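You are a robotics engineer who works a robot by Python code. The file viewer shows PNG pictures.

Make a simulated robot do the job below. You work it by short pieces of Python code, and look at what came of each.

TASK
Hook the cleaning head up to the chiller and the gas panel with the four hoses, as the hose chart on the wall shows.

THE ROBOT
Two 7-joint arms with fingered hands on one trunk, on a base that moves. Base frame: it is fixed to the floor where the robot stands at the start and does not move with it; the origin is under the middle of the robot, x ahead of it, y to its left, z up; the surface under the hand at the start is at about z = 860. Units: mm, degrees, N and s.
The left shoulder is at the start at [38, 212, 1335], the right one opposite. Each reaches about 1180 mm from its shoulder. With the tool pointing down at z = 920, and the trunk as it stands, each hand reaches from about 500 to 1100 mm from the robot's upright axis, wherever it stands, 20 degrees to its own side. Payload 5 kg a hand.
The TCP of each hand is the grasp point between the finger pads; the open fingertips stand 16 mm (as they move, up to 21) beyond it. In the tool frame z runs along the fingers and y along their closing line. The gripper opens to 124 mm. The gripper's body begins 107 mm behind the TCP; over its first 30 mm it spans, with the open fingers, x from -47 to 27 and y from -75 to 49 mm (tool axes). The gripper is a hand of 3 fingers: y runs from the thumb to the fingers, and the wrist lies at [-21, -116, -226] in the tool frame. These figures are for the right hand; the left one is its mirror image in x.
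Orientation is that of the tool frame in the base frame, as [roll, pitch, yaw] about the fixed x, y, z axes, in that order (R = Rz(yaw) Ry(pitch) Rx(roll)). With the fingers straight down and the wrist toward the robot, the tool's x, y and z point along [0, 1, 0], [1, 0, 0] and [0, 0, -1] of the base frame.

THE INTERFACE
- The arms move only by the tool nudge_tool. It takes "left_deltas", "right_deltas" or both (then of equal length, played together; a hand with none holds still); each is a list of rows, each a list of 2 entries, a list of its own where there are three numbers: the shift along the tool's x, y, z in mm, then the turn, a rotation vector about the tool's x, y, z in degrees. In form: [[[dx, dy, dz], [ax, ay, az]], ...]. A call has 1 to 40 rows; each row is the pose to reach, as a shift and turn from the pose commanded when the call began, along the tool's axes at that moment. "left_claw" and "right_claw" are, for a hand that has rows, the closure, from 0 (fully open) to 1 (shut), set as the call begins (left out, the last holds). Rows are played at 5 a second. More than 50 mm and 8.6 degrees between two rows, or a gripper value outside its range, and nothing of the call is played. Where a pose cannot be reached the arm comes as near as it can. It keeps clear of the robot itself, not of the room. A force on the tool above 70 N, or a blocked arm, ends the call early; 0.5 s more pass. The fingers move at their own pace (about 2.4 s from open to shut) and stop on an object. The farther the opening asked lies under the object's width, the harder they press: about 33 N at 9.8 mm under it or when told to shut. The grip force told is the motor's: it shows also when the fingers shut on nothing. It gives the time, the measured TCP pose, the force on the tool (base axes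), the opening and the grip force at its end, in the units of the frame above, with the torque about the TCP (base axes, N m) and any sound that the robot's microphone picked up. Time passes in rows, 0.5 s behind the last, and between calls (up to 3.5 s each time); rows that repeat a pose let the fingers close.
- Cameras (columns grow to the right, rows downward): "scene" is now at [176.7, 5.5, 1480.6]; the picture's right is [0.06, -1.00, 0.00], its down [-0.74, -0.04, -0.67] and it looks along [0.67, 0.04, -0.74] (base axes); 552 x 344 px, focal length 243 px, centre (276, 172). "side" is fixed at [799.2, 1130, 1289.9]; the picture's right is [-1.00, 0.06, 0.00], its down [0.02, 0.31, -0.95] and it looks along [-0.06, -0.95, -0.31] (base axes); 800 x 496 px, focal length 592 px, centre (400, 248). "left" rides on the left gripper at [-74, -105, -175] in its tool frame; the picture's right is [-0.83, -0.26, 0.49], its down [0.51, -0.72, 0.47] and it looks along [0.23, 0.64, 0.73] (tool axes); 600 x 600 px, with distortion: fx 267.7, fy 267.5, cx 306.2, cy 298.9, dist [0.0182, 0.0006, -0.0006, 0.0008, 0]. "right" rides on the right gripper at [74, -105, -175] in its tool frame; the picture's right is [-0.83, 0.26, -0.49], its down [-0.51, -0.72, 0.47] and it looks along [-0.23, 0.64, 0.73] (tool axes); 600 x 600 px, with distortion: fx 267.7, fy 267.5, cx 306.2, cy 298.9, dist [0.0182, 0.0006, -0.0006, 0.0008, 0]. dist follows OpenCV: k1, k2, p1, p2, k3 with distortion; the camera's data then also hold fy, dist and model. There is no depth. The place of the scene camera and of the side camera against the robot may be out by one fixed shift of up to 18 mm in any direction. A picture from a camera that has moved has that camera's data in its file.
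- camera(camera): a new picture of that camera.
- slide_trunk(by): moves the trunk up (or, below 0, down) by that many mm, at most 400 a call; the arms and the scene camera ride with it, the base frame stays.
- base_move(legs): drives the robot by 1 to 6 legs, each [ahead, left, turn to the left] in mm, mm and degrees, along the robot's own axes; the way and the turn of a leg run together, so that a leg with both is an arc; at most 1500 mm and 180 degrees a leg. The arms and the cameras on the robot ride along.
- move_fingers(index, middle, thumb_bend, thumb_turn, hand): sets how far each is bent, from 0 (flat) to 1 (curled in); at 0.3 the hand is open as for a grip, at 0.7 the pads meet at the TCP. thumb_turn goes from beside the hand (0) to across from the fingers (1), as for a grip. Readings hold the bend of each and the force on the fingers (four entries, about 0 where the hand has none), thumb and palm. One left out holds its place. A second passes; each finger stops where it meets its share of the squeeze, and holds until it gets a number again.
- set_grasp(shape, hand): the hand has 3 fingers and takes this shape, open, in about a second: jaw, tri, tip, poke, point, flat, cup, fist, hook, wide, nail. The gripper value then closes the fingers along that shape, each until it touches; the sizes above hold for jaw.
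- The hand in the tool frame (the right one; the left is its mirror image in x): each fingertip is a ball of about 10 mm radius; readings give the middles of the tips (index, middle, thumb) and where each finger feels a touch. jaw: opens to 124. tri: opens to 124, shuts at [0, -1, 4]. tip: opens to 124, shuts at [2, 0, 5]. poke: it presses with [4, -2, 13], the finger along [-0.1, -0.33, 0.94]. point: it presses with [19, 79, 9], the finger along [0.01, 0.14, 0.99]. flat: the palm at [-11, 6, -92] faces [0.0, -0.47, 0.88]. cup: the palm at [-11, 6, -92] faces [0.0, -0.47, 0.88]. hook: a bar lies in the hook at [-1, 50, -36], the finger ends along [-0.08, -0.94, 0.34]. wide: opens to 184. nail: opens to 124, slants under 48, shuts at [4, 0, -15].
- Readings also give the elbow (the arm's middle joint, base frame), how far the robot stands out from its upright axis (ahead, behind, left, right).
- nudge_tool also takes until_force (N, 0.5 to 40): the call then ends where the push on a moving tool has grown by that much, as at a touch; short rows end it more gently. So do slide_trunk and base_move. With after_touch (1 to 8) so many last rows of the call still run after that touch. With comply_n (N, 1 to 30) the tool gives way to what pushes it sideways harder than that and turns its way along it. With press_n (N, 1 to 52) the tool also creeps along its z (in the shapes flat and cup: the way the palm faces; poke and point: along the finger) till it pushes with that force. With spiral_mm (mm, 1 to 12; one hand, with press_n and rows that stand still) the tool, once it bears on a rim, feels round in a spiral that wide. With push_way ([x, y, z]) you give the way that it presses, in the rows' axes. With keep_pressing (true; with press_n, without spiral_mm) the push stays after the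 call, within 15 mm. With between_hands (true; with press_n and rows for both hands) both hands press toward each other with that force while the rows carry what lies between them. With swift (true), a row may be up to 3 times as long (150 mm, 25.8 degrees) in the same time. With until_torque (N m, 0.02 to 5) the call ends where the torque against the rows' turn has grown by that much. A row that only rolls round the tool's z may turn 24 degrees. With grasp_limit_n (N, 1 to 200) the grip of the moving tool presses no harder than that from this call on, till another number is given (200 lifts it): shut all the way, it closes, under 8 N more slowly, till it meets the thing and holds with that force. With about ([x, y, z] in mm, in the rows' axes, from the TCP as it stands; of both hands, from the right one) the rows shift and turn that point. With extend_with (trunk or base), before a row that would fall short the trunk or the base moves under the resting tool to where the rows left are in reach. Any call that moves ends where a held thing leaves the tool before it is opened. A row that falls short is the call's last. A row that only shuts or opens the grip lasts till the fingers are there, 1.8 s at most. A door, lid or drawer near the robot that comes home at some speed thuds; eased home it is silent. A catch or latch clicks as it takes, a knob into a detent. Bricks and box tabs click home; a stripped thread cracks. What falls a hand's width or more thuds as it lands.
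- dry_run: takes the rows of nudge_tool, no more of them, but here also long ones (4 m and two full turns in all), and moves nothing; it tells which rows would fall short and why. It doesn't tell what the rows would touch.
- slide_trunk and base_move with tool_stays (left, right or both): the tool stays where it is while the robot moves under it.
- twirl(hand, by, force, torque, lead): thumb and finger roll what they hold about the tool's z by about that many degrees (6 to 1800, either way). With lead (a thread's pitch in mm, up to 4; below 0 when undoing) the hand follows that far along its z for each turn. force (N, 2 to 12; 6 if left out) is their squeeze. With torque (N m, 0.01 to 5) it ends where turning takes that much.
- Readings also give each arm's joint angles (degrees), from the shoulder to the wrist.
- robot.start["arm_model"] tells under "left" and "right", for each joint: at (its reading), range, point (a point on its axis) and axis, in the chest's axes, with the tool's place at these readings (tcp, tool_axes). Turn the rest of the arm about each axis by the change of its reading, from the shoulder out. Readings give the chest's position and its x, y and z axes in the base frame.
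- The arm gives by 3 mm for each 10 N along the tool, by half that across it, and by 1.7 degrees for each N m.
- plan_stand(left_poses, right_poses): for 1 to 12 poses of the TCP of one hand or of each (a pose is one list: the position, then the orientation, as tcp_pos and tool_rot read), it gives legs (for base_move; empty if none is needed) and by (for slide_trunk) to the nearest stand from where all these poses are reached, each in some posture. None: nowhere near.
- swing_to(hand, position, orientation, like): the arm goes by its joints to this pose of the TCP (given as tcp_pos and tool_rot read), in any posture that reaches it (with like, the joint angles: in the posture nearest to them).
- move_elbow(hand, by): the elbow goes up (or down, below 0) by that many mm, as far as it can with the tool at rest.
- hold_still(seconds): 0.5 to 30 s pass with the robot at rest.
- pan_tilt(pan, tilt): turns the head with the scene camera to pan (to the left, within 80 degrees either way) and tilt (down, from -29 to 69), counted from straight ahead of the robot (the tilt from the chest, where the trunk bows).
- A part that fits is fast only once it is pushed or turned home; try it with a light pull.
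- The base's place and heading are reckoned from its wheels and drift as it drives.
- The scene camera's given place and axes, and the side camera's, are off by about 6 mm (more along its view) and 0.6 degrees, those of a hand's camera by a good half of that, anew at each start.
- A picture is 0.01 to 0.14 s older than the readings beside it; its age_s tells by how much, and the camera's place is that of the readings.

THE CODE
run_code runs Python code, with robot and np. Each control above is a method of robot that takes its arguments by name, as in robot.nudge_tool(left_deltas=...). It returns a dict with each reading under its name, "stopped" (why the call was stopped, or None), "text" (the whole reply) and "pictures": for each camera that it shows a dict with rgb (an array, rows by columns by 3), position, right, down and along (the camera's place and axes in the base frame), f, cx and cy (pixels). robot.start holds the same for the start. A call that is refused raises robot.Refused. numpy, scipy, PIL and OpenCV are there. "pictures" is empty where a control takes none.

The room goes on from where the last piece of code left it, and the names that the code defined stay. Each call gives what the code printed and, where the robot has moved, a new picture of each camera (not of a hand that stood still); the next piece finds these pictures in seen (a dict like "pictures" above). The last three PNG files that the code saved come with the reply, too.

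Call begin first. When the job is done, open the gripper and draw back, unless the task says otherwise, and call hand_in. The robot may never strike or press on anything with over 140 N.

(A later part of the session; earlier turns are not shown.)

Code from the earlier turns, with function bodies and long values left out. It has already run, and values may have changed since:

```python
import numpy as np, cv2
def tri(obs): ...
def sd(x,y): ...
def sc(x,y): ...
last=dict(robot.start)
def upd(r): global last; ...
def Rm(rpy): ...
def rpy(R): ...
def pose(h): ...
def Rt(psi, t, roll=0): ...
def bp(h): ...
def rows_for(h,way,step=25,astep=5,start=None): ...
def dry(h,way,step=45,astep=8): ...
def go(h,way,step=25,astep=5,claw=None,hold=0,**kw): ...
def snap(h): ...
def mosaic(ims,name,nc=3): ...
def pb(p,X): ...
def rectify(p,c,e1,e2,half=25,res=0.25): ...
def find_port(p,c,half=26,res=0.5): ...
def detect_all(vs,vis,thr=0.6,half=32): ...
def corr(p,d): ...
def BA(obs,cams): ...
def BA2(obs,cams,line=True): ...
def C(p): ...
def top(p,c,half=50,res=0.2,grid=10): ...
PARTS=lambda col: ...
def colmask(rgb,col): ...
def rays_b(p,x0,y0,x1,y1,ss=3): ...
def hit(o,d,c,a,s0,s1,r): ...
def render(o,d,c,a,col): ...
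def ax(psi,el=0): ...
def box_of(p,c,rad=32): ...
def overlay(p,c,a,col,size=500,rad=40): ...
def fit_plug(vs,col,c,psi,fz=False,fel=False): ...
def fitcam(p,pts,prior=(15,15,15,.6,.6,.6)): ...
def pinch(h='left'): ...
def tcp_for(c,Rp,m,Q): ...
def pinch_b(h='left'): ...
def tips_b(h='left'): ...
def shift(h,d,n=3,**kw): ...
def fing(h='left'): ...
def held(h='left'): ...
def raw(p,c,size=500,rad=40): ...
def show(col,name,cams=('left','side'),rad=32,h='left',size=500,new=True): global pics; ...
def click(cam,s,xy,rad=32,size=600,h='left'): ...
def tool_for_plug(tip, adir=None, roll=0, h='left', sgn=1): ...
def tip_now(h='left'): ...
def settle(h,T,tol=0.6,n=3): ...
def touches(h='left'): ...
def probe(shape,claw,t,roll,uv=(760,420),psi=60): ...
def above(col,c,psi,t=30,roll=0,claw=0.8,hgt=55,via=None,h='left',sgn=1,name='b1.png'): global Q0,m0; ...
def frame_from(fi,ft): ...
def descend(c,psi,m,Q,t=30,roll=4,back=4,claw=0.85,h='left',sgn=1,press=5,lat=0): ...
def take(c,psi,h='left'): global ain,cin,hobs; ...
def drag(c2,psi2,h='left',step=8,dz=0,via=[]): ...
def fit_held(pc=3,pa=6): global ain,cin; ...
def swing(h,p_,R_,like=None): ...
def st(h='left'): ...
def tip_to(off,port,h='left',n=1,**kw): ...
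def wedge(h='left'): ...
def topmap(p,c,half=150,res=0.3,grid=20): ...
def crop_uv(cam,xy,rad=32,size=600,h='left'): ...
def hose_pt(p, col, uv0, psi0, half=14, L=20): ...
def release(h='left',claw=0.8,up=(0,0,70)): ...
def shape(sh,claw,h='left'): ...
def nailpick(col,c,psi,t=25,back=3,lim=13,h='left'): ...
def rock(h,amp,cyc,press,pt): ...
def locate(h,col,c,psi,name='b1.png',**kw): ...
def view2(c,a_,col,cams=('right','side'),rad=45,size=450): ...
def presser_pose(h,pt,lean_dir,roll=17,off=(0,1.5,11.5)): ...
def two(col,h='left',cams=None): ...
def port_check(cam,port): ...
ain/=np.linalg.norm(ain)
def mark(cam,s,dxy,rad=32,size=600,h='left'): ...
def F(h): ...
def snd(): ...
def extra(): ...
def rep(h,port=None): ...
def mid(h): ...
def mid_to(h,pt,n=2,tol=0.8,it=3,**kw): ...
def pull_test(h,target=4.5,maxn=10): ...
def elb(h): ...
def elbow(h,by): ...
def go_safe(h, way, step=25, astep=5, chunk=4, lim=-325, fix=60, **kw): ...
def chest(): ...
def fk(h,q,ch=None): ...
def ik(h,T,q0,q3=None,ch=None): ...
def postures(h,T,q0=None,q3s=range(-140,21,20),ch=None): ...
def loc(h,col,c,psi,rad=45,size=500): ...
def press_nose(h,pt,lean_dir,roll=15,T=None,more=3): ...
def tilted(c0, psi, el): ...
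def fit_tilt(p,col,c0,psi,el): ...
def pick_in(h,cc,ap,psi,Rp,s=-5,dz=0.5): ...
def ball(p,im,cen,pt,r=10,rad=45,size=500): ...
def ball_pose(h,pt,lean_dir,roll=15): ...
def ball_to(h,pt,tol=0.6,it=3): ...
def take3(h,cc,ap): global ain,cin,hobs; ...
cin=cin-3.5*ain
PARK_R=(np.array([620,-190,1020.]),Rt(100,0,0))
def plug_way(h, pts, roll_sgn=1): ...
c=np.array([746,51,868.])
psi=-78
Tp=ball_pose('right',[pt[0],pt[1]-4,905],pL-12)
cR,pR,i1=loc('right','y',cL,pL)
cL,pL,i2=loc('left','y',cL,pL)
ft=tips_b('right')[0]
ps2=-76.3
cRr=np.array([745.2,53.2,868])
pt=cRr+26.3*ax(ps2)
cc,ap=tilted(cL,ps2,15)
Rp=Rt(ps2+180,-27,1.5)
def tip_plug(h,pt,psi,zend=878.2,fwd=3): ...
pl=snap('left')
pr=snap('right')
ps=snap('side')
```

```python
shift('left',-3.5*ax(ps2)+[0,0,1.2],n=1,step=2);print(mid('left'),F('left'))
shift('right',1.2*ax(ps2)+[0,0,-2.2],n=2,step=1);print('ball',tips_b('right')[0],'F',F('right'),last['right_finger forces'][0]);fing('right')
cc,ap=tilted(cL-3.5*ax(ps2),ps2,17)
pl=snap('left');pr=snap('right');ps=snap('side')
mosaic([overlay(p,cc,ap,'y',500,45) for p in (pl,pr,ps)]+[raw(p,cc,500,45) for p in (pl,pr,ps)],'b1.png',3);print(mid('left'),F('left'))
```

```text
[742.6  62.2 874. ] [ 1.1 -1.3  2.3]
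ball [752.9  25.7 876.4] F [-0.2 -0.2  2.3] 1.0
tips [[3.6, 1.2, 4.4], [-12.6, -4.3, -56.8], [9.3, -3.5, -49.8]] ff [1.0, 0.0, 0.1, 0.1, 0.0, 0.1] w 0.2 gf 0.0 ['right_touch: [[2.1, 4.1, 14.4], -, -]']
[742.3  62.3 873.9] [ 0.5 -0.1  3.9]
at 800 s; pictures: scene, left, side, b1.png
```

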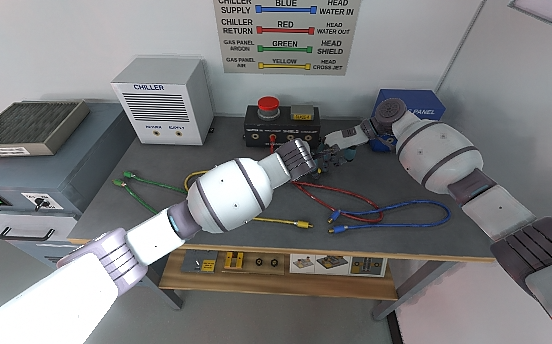

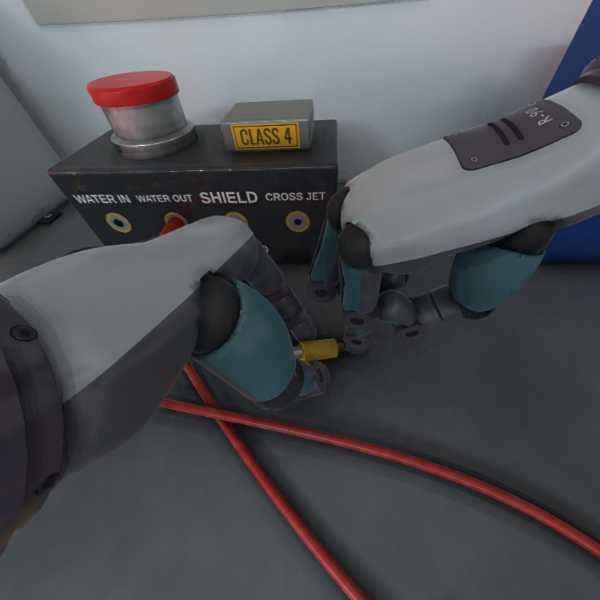

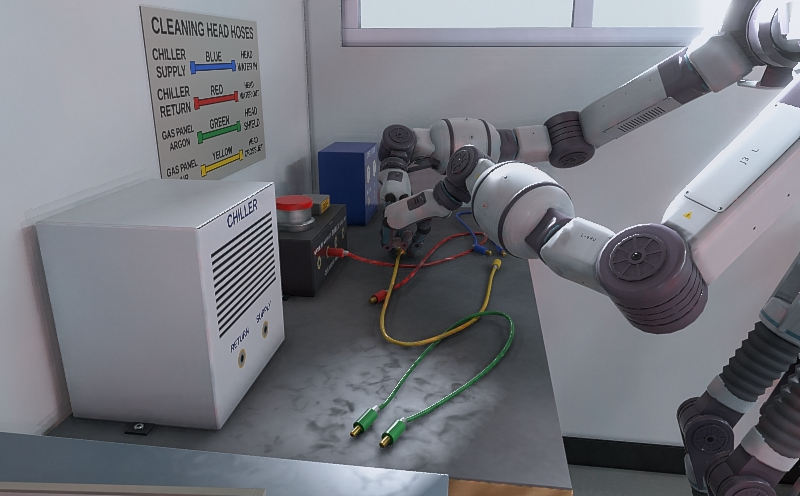

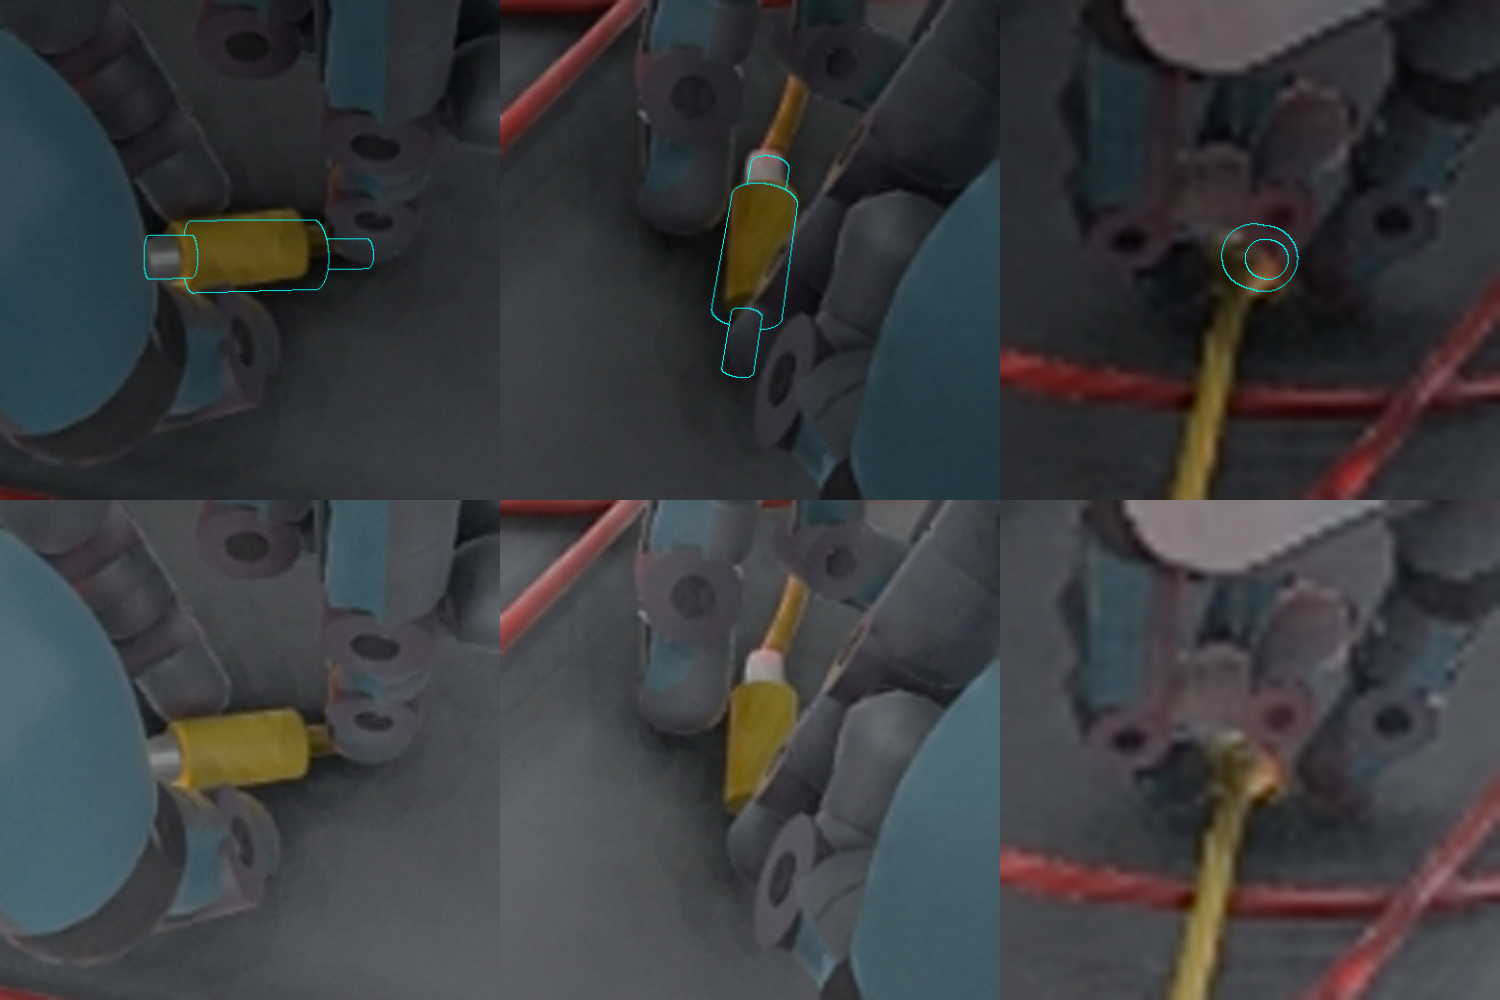

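```python
shift('left',-3.5*ax(ps2)+[0,0,1.5],n=1,step=2);print(mid('left'),F('left'))
shift('right',2*ax(ps2)+[0,0,26],n=2,step=8)
cR,pR,i1=loc('right','y',cR-6*ax(pR),pR);cL,pL,i2=loc('left','y',cL-6*ax(pL),pL)
pl=snap('left');pr=snap('right');ps=snap('side');ft=tips_b('right')[0]
mosaic([ball(pr,i1,cR,ft),ball(pl,i2,cL,ft),ball(ps,overlay(ps,cL,ax(pL),'y',500,45),cL,ft)],'b1.png',3);print(ft)
```

```text
[743.4  67.8 874.4] [0.4 0.4 0.2]
right sees [745.7  58.4 868. ] -77.1 0.16
left sees [748.4  56.2 868. ] -78.6 0.197
[751.3  22.6 901.7]
at 802 s; pictures: scene, right, left, side, b1.png
```

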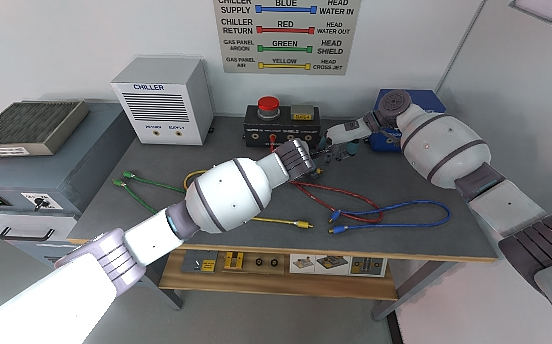

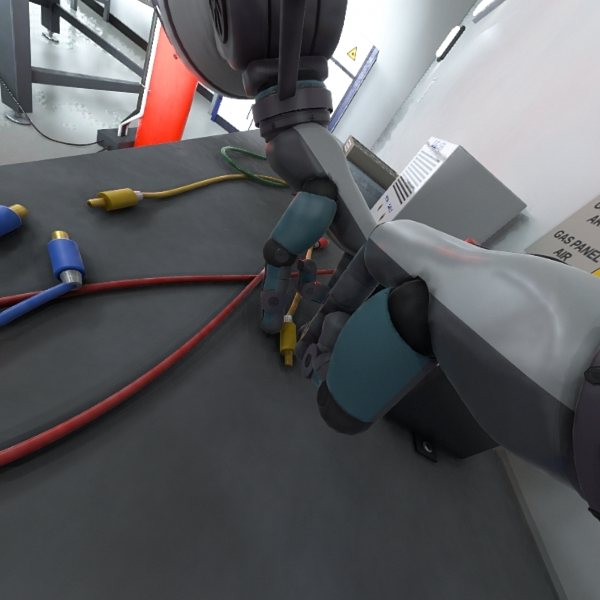

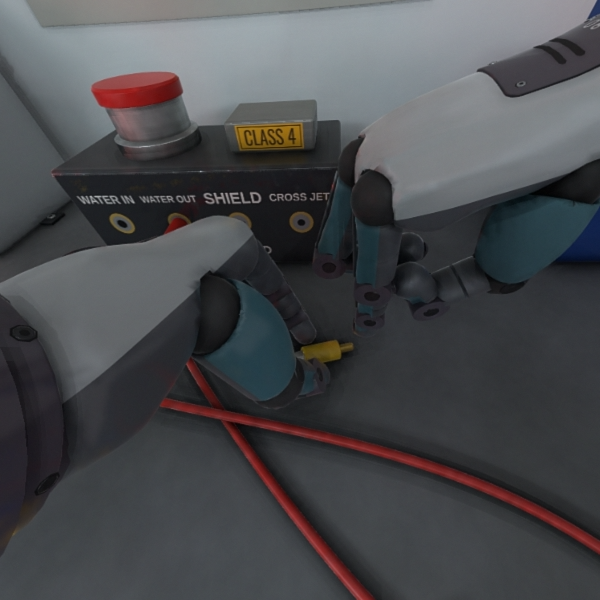

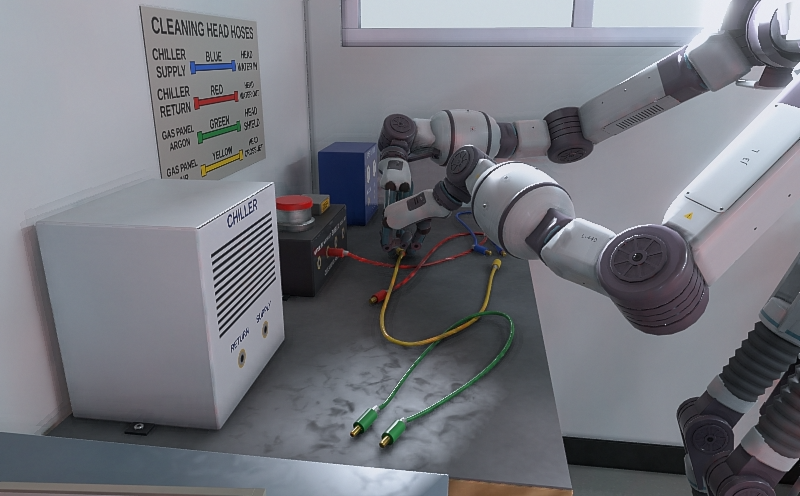

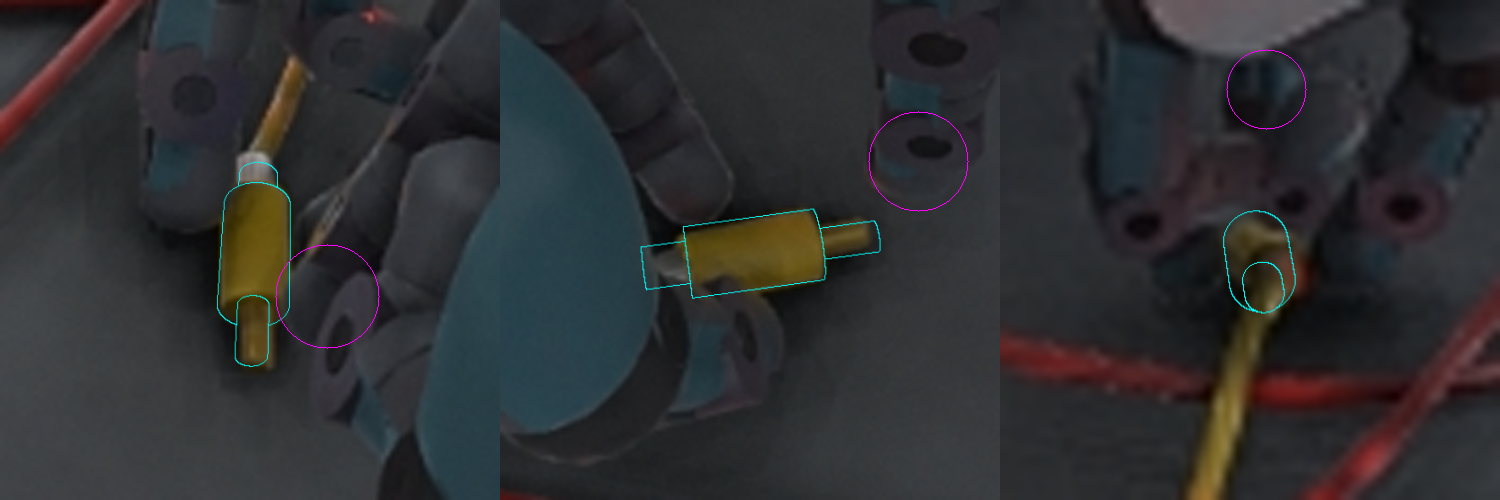

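```python
ps2=-77;pt=np.array([746.0,58.4,868])+24.5*ax(ps2)
ball_to('right',[pt[0],pt[1],892],it=1);ball_to('right',[pt[0],pt[1],885.5],it=3)
tip_plug('right',pt,ps2,zend=876.5,fwd=3)
cc,ap=tilted(np.array([746.5,55.5,868]),ps2,17)
pl=snap('left');pr=snap('right');ps=snap('side')
mosaic([overlay(p,cc,ap,'y',500,45) for p in (pl,pr,ps)]+[raw(p,cc,500,45) for p in (pl,pr,ps)],'b1.png',3);print(mid('left'),F('left'));fing('right')
```

```text
ball err [ 1.2  0.5 -1.3]
ball err [-0.1 -1.4  0.9]
ball [751.7  35.6 881.1] F [-0.5 -0.4 -0.4] 0.1
ball [751.4  34.1 880.1] F [-0.2  1.   0. ] 0.2
ball [753.   32.9 877.3] F [ 0.5 -0.2  3.6] 3.4
ball [753.3  34.6 876.4] F [-0.5 -0.3  0.5] 0.8
[743.7  67.5 875.1] [-0.4 -0.5  0.6]
tips [[4.0, 3.9, 5.4], [-12.6, -4.3, -56.8], [8.9, -3.8, -49.7]] ff [0.8, 0.0, 0.1, 0.0, 0.0, 0.0] w 0.2 gf 0.1 []
at 811 s; pictures: scene, right, side, b1.png
```

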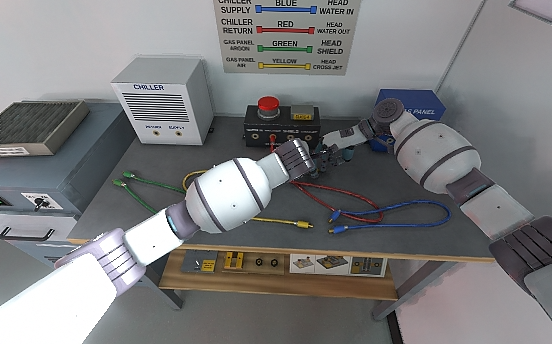

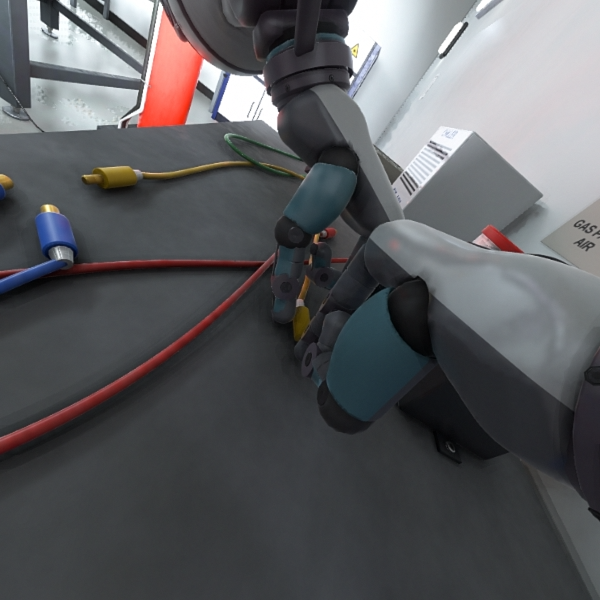

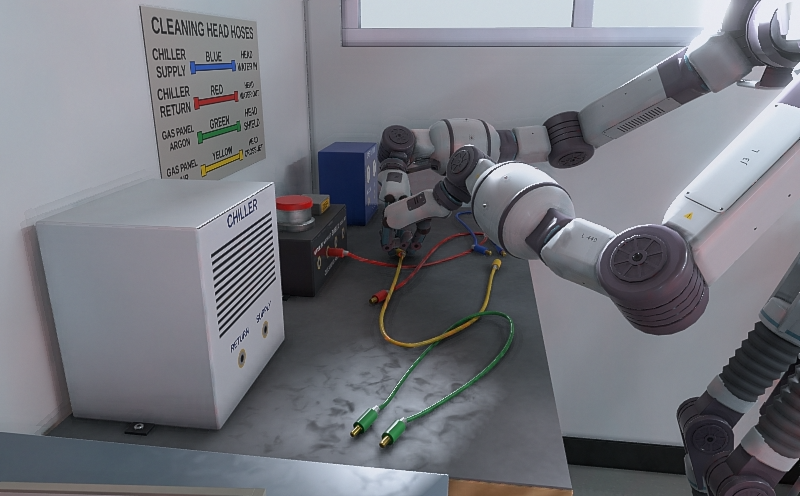

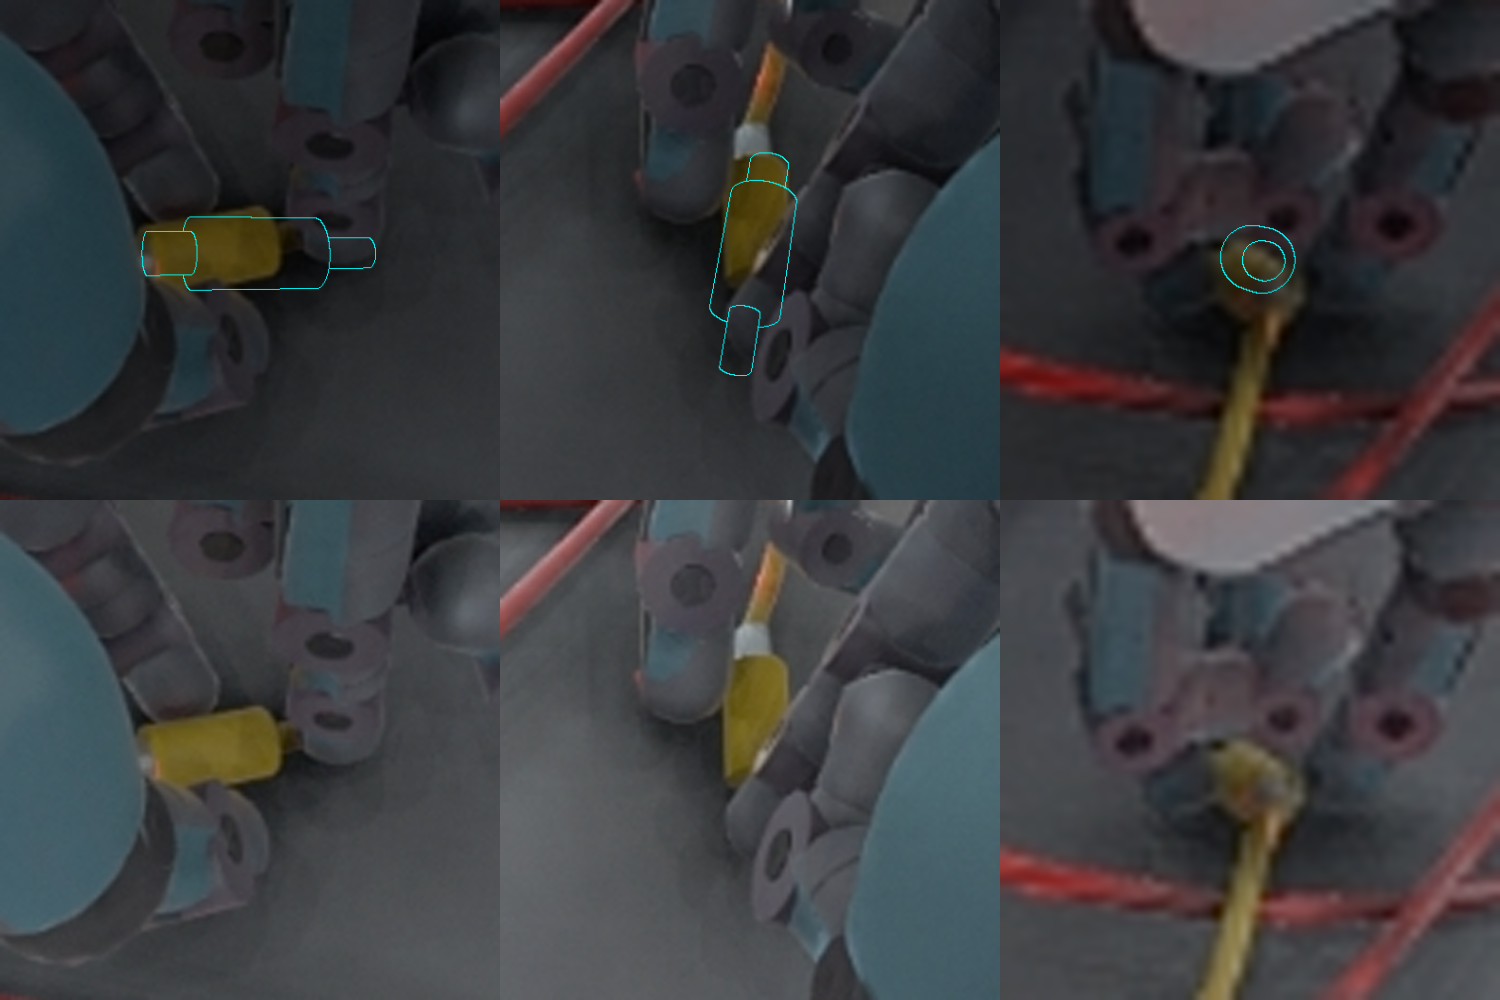

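```python
shift('right',2*ax(ps2)+[0,0,26],n=1,step=8)
shift('left',[0,0,15],n=0,step=8);shift('left',-48*ax(ps2)+[0,0,50],n=2,step=15)
cR,pR,i1=loc('right','y',cR-8*ax(pR),pR);cL,pL,i2=loc('left','y',cL-8*ax(pL),pL)
pl=snap('left');pr=snap('right');ps=snap('side');ft=tips_b('right')[0]
mosaic([ball(pr,i1,cR,ft),ball(pl,i2,cL,ft),ball(ps,overlay(ps,cL,ax(pL),'y',500,45),cL,ft)],'b1.png',3);print(ft)
```

```text
right sees [744.2  67.8 868. ] -72.1 0.149
left sees [745.8  61.5 868. ] -69.1 0.128
[752.6  29.5 899.9]
at 815 s; pictures: scene, right, left, side, b1.png
```

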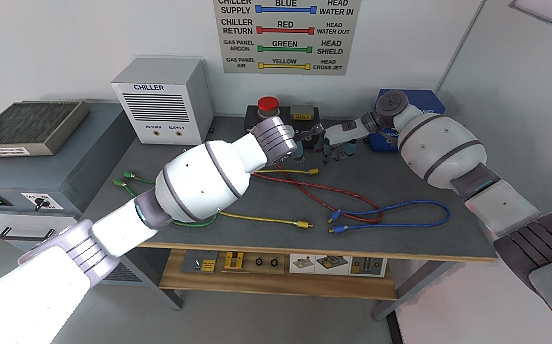

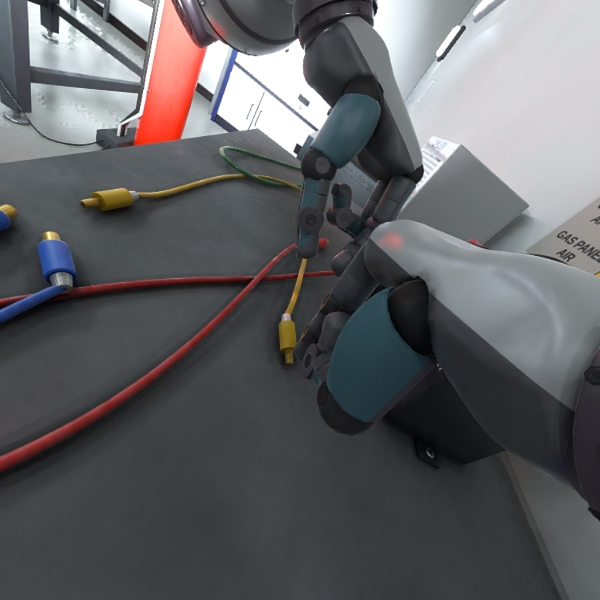

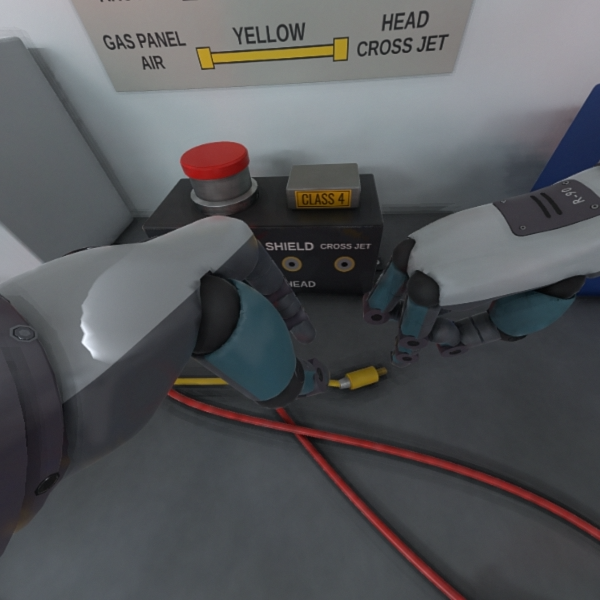

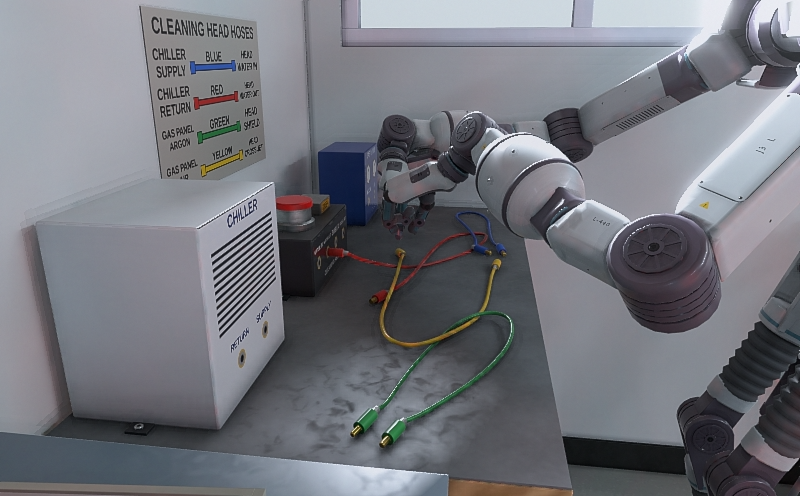

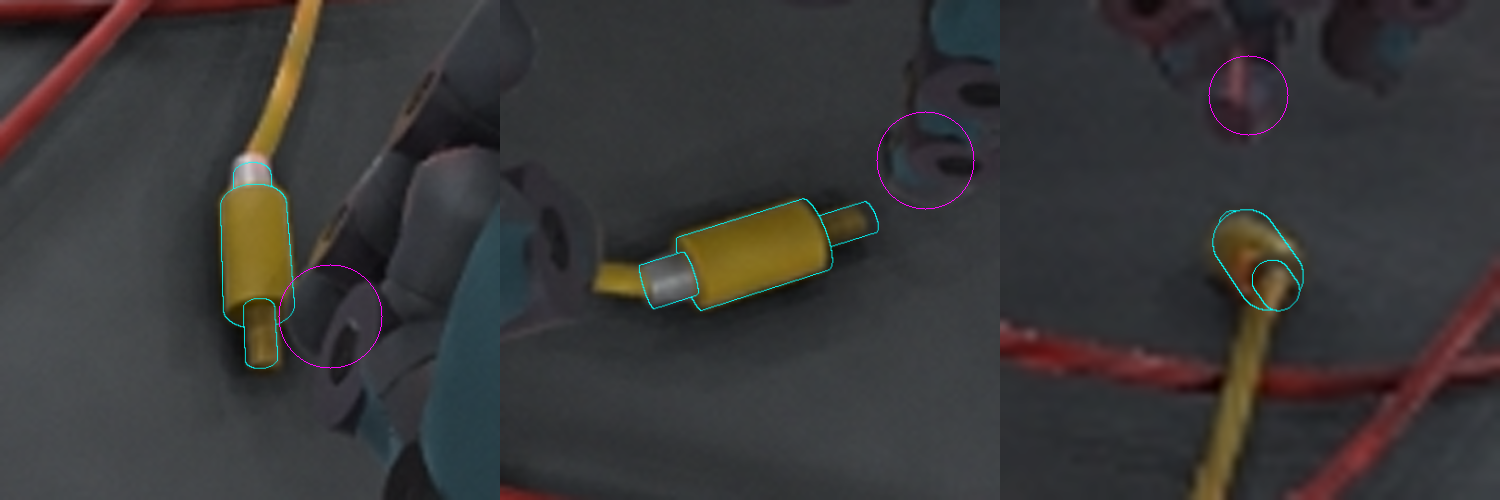

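```python
ps2=-70;pt=np.array([753.0,41.7,0])
cc,ap=tilted(cL-2*ax(ps2),ps2,16);Rp=Rt(ps2+180,-27,1.5)
ball_to('right',[pt[0],pt[1],893],it=1)
T=pick_in('left',cc,ap,ps2,Rp,s=-9,dz=0.3)
ball_to('right',[pt[0],pt[1],884.5],it=3)
def press_close(hp,hk,pt,psi,zend=877.6,thr=2.2,fwd=2.5,limit=11):
    b0=tips_b(hp)[0];p_,R_=bp(hp);n=int(np.ceil(b0[2]-zend));rows=[]
    for i in range(1,n+1):
        z=b0[2]+(zend-b0[2])*i/n;fw=fwd*np.clip((881.5-z)/3.5,0,1)
        d=np.array([*(0.5*(pt-b0)[:2]+fw*ax(psi)[:2]),z-b0[2]]);rows.append([(R_.T@d).tolist(),[0,0,0]])
    r=upd(robot.nudge_tool(**{hp+'_deltas':rows},until_force=thr));print('press',r['stopped'] and r['stopped'][:18],tips_b(hp)[0],F(hp),last[hp+'_finger forces'][0])
    v=snap(hk)
    shift(hk,[0,0,0],claw=1.0,grasp_limit_n=limit,n=3);rep(hk);fing(hk);print(tips_b(hk)[[0,2]],F(hp));return v
v0=press_close('right','left',pt,ps2)
pl=snap('left');pr=snap('right');ps=snap('side')
mosaic([overlay(p,cc,ap,'y',500,45) for p in (v0,pl,pr,ps)],'b1.png',2)
```

```text
ball err [-0.5  0.1  1.9]
err [-0.1  1.   0.5] 0.46
err [-0.5  0.3  0.6] 0.13
pin [743.1  68.9 874.3] mid [741.8  68.9 874.7] F [-0.4 -0.5 -1.1] [0.0, 0.1, 0.0, 0.0, 0.1, 0.0]
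[[760.4  77.2 875.5]
 [723.2  60.7 873.9]]
ball err [-0.9  0.4 -0.1]
press None [753.6  40.  876.9] [0.4 0.4 1. ] 1.4
tcp [741.6  71.1 878. ] tip  F [-1.4 -0.8  0.1] T [-0.  0. -0.] ff [2.5, 0.0, 0.0, 0.0, 4.5, 0.0] w 13.0 t 831.7 []
tips [[-3.2, 14.3, 5.0], [12.9, -4.4, -69.1], [0.4, -17.0, 3.9]] ff [2.5, 0.0, 0.0, 0.0, 4.5, 0.0] w 13.0 gf 4.9 ['left_touch: [[1.1, 7.4, 6.1], -, [0.6, -8.4, 6.5]]']
[[756.7  72.6 875.1]
 [726.9  62.5 874.2]] [0.8 0.6 0.1]
at 832 s; pictures: scene, right, left, side, b1.png
```

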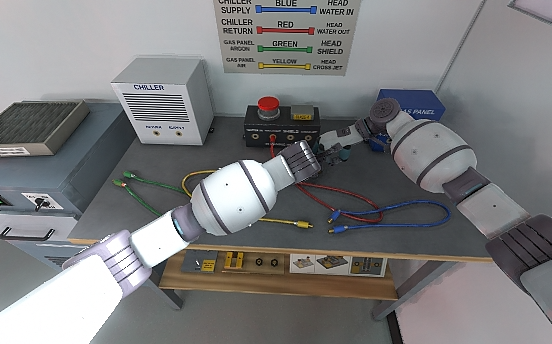

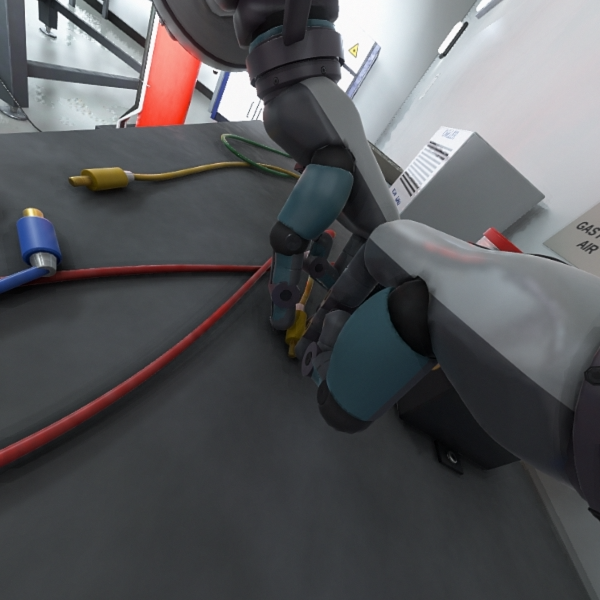

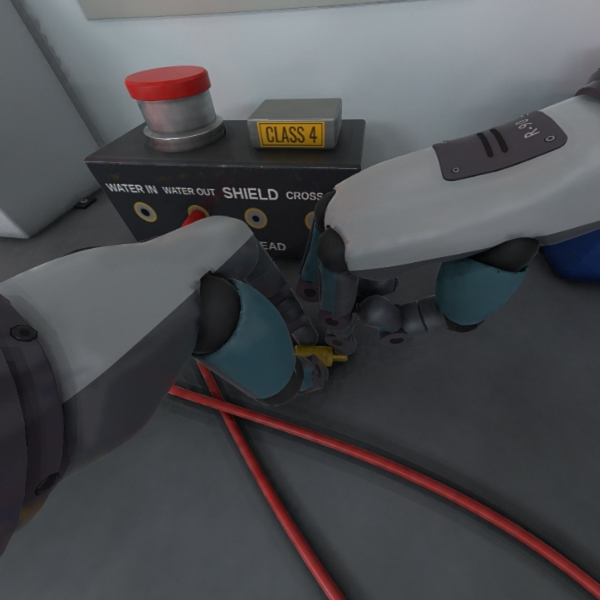

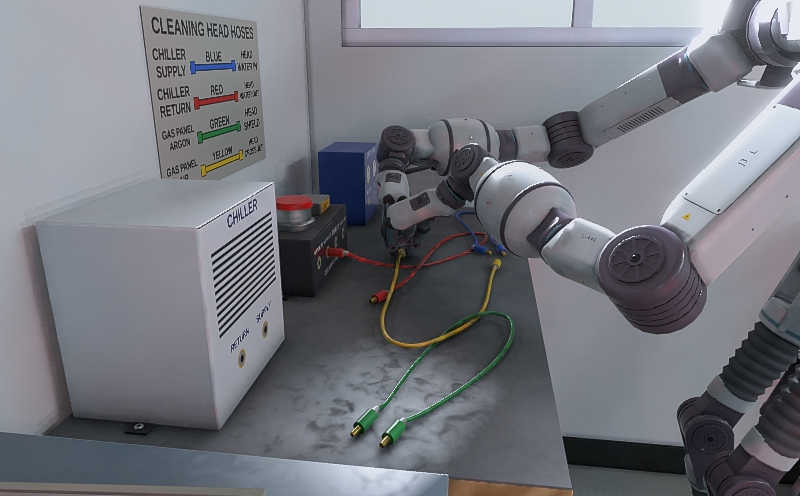

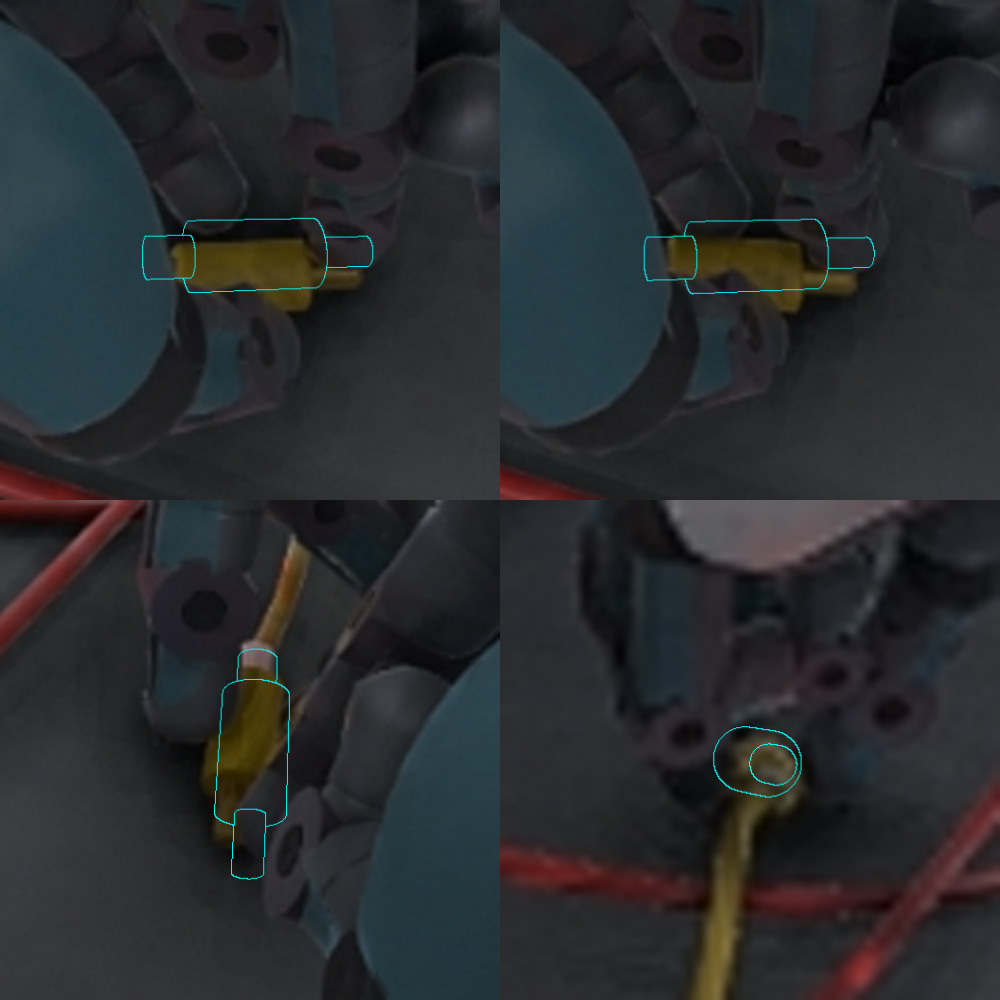

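```python
shift('left',[0,0,0],n=0,grasp_limit_n=7)
shift('right',6*ax(ps2)+[0,0,14],n=0,step=8);shift('right',30*ax(ps2)+[0,0,50],n=0,step=25)
fing('left')
elbow('right',-70)
go_safe('right',[PARK_R],step=35,astep=7,chunk=3,lim=-290,fix=-50)
fing('left')
take3('left',*tilted(np.array([742.8,62.5,868]),-76,12))
shift('left',[0,0,12],n=0,step=6,grasp_limit_n=10);rep('left');fing('left')
show('y','b1.png',cams=('left','side'),rad=32,h='left',size=600)
```

```text
tips [[-2.6, 15.1, 5.4], [11.7, -3.5, -65.0], [-0.1, -16.4, 2.8]] ff [2.3, 0.0, 0.1, 0.1, 2.4, 0.0] w 13.8 gf 3.5 ['left_touch: [[0.2, 8.2, 6.0], -, [0.1, -7.6, 5.6]]']
right uvz [771.5   5.5 942.8] F [-0.5 -0.8 -0.4] w 0.2 gf 0.1 elb [ 371. -222. 1034.] j [61, 21, -20, 69, 81, -94, -72] t 835.8
elbow [ 246.7 -309.8  987.7]
right uvz [695.7 -93.9 980.8] F [-0.8  0.3 -0.2] w 0.2 gf 0.0 elb [ 265. -196.  940.] j [43, 16, 5, 101, 52, -98, -37] t 839.5
right uvz [ 619.5 -189.6 1019.3] F [ 0.6  0.4 -0.4] w 0.2 gf 0.1 elb [ 211. -220.  918.] j [35, 18, 11, 121, 28, -105, -6] t 841.9
tips [[-2.6, 15.1, 5.4], [11.7, -3.5, -65.0], [-0.1, -16.4, 2.8]] ff [2.0, 0.0, 0.0, 0.0, 2.1, 0.0] w 13.8 gf 3.3 ['left_touch: [[0.0, 8.4, 5.6], -, [0.1, -8.4, 5.4]]']
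cin [-6.3 -3.2 11.1] [-0.76, -0.196, 0.619]
tcp [741.6  71.3 891.3] tip  F [1.2 0.  0.2] T [-0. -0.  0.] ff [2.5, 0.1, 0.0, 0.0, 2.8, 0.0] w 12.6 t 842.8 []
tips [[-2.6, 15.1, 5.4], [11.8, -4.7, -67.7], [0.7, -15.7, 3.0]] ff [2.5, 0.1, 0.0, 0.0, 2.8, 0.0] w 12.6 gf 3.9 ['left_touch: [[-0.5, 8.1, 6.3], -, [0.3, -7.8, 5.2]]']
{'left': (268, 303, 368, 403), 'side': (380, 224, 422, 266)}
at 843 s; pictures: scene, right, left, side, b1.png
```

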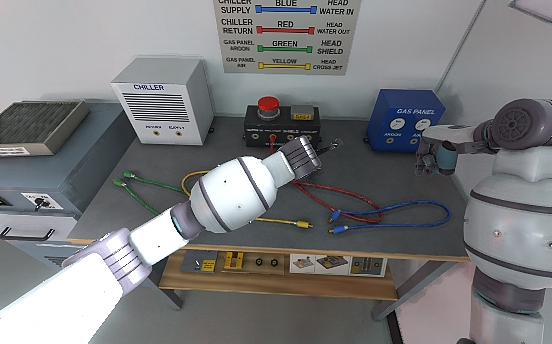

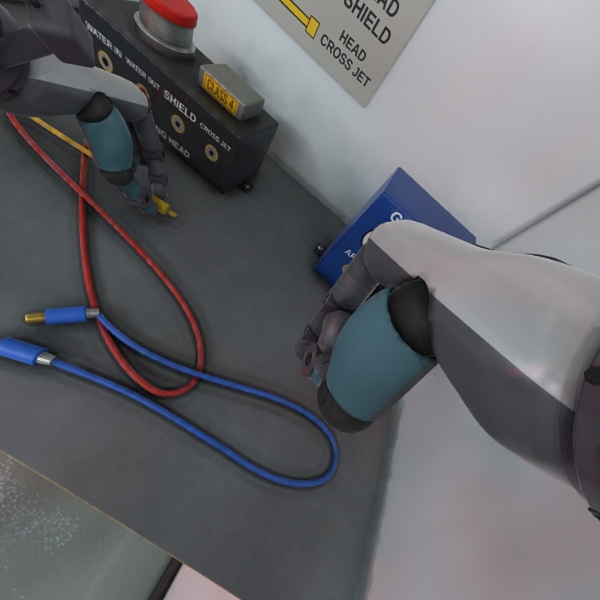

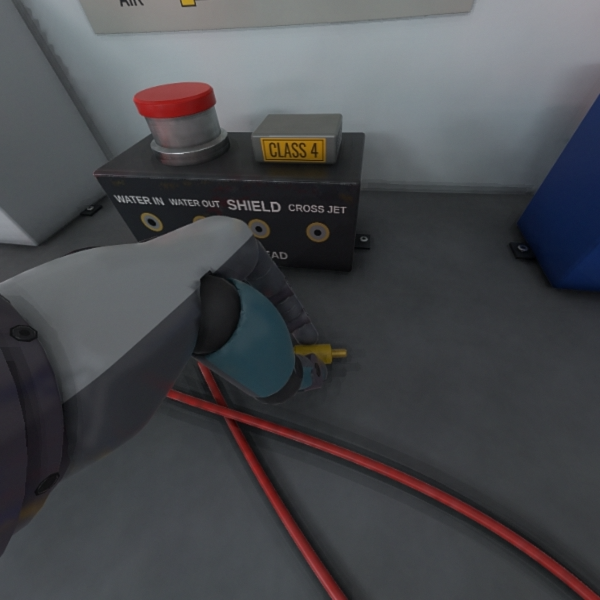

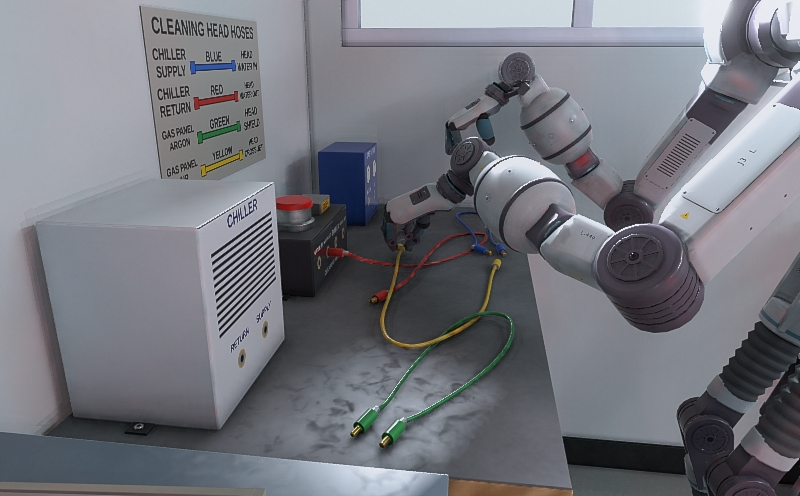

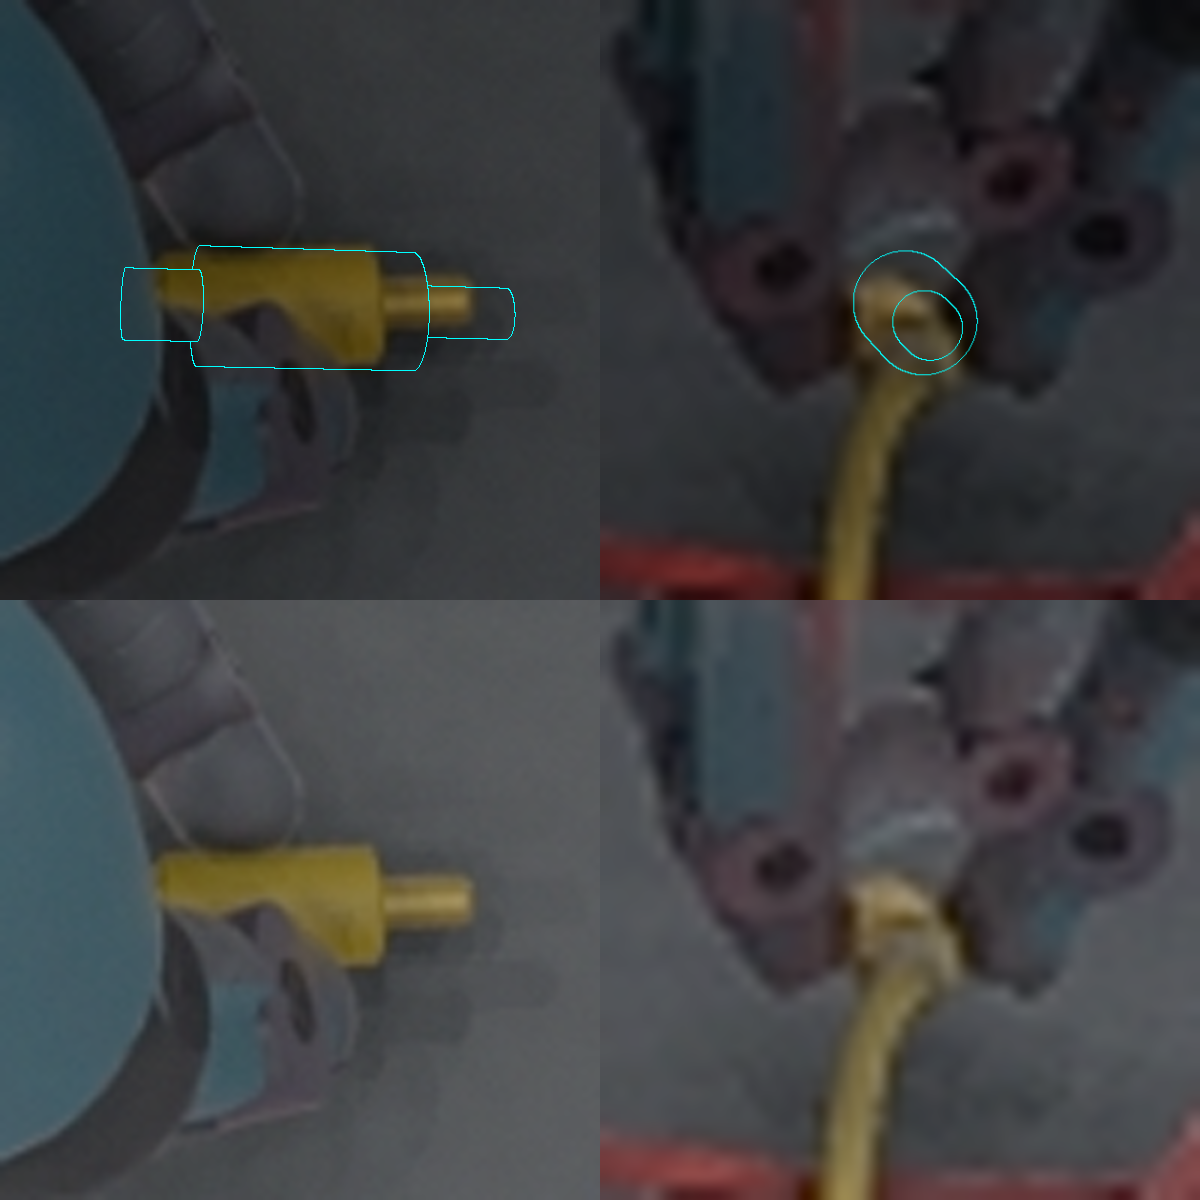

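```python
hobs=[];cin=cin-5.5*ain
show('y','b1.png',cams=('left','side'),rad=32,h='left',size=600,new=False)
def depth(h):
    t=np.array(last[h+'_fingertips']);m=(t[0]+t[2])/2;y=t[0]-t[2];y/=np.linalg.norm(y)
    o=np.cross(ain,y);o*=np.sign(o[2]);o/=np.linalg.norm(o)
    print('pinch at s=%.1f, axis outward of tip centres by %.1f'%((m-cin)@ain,(cin-m)@o))
depth('left')
```

```text
{'left': (261, 303, 361, 403), 'side': (380, 224, 422, 266)}
pinch at s=-3.4, axis outward of tip centres by 2.0
at 843 s; pictures: b1.png
```

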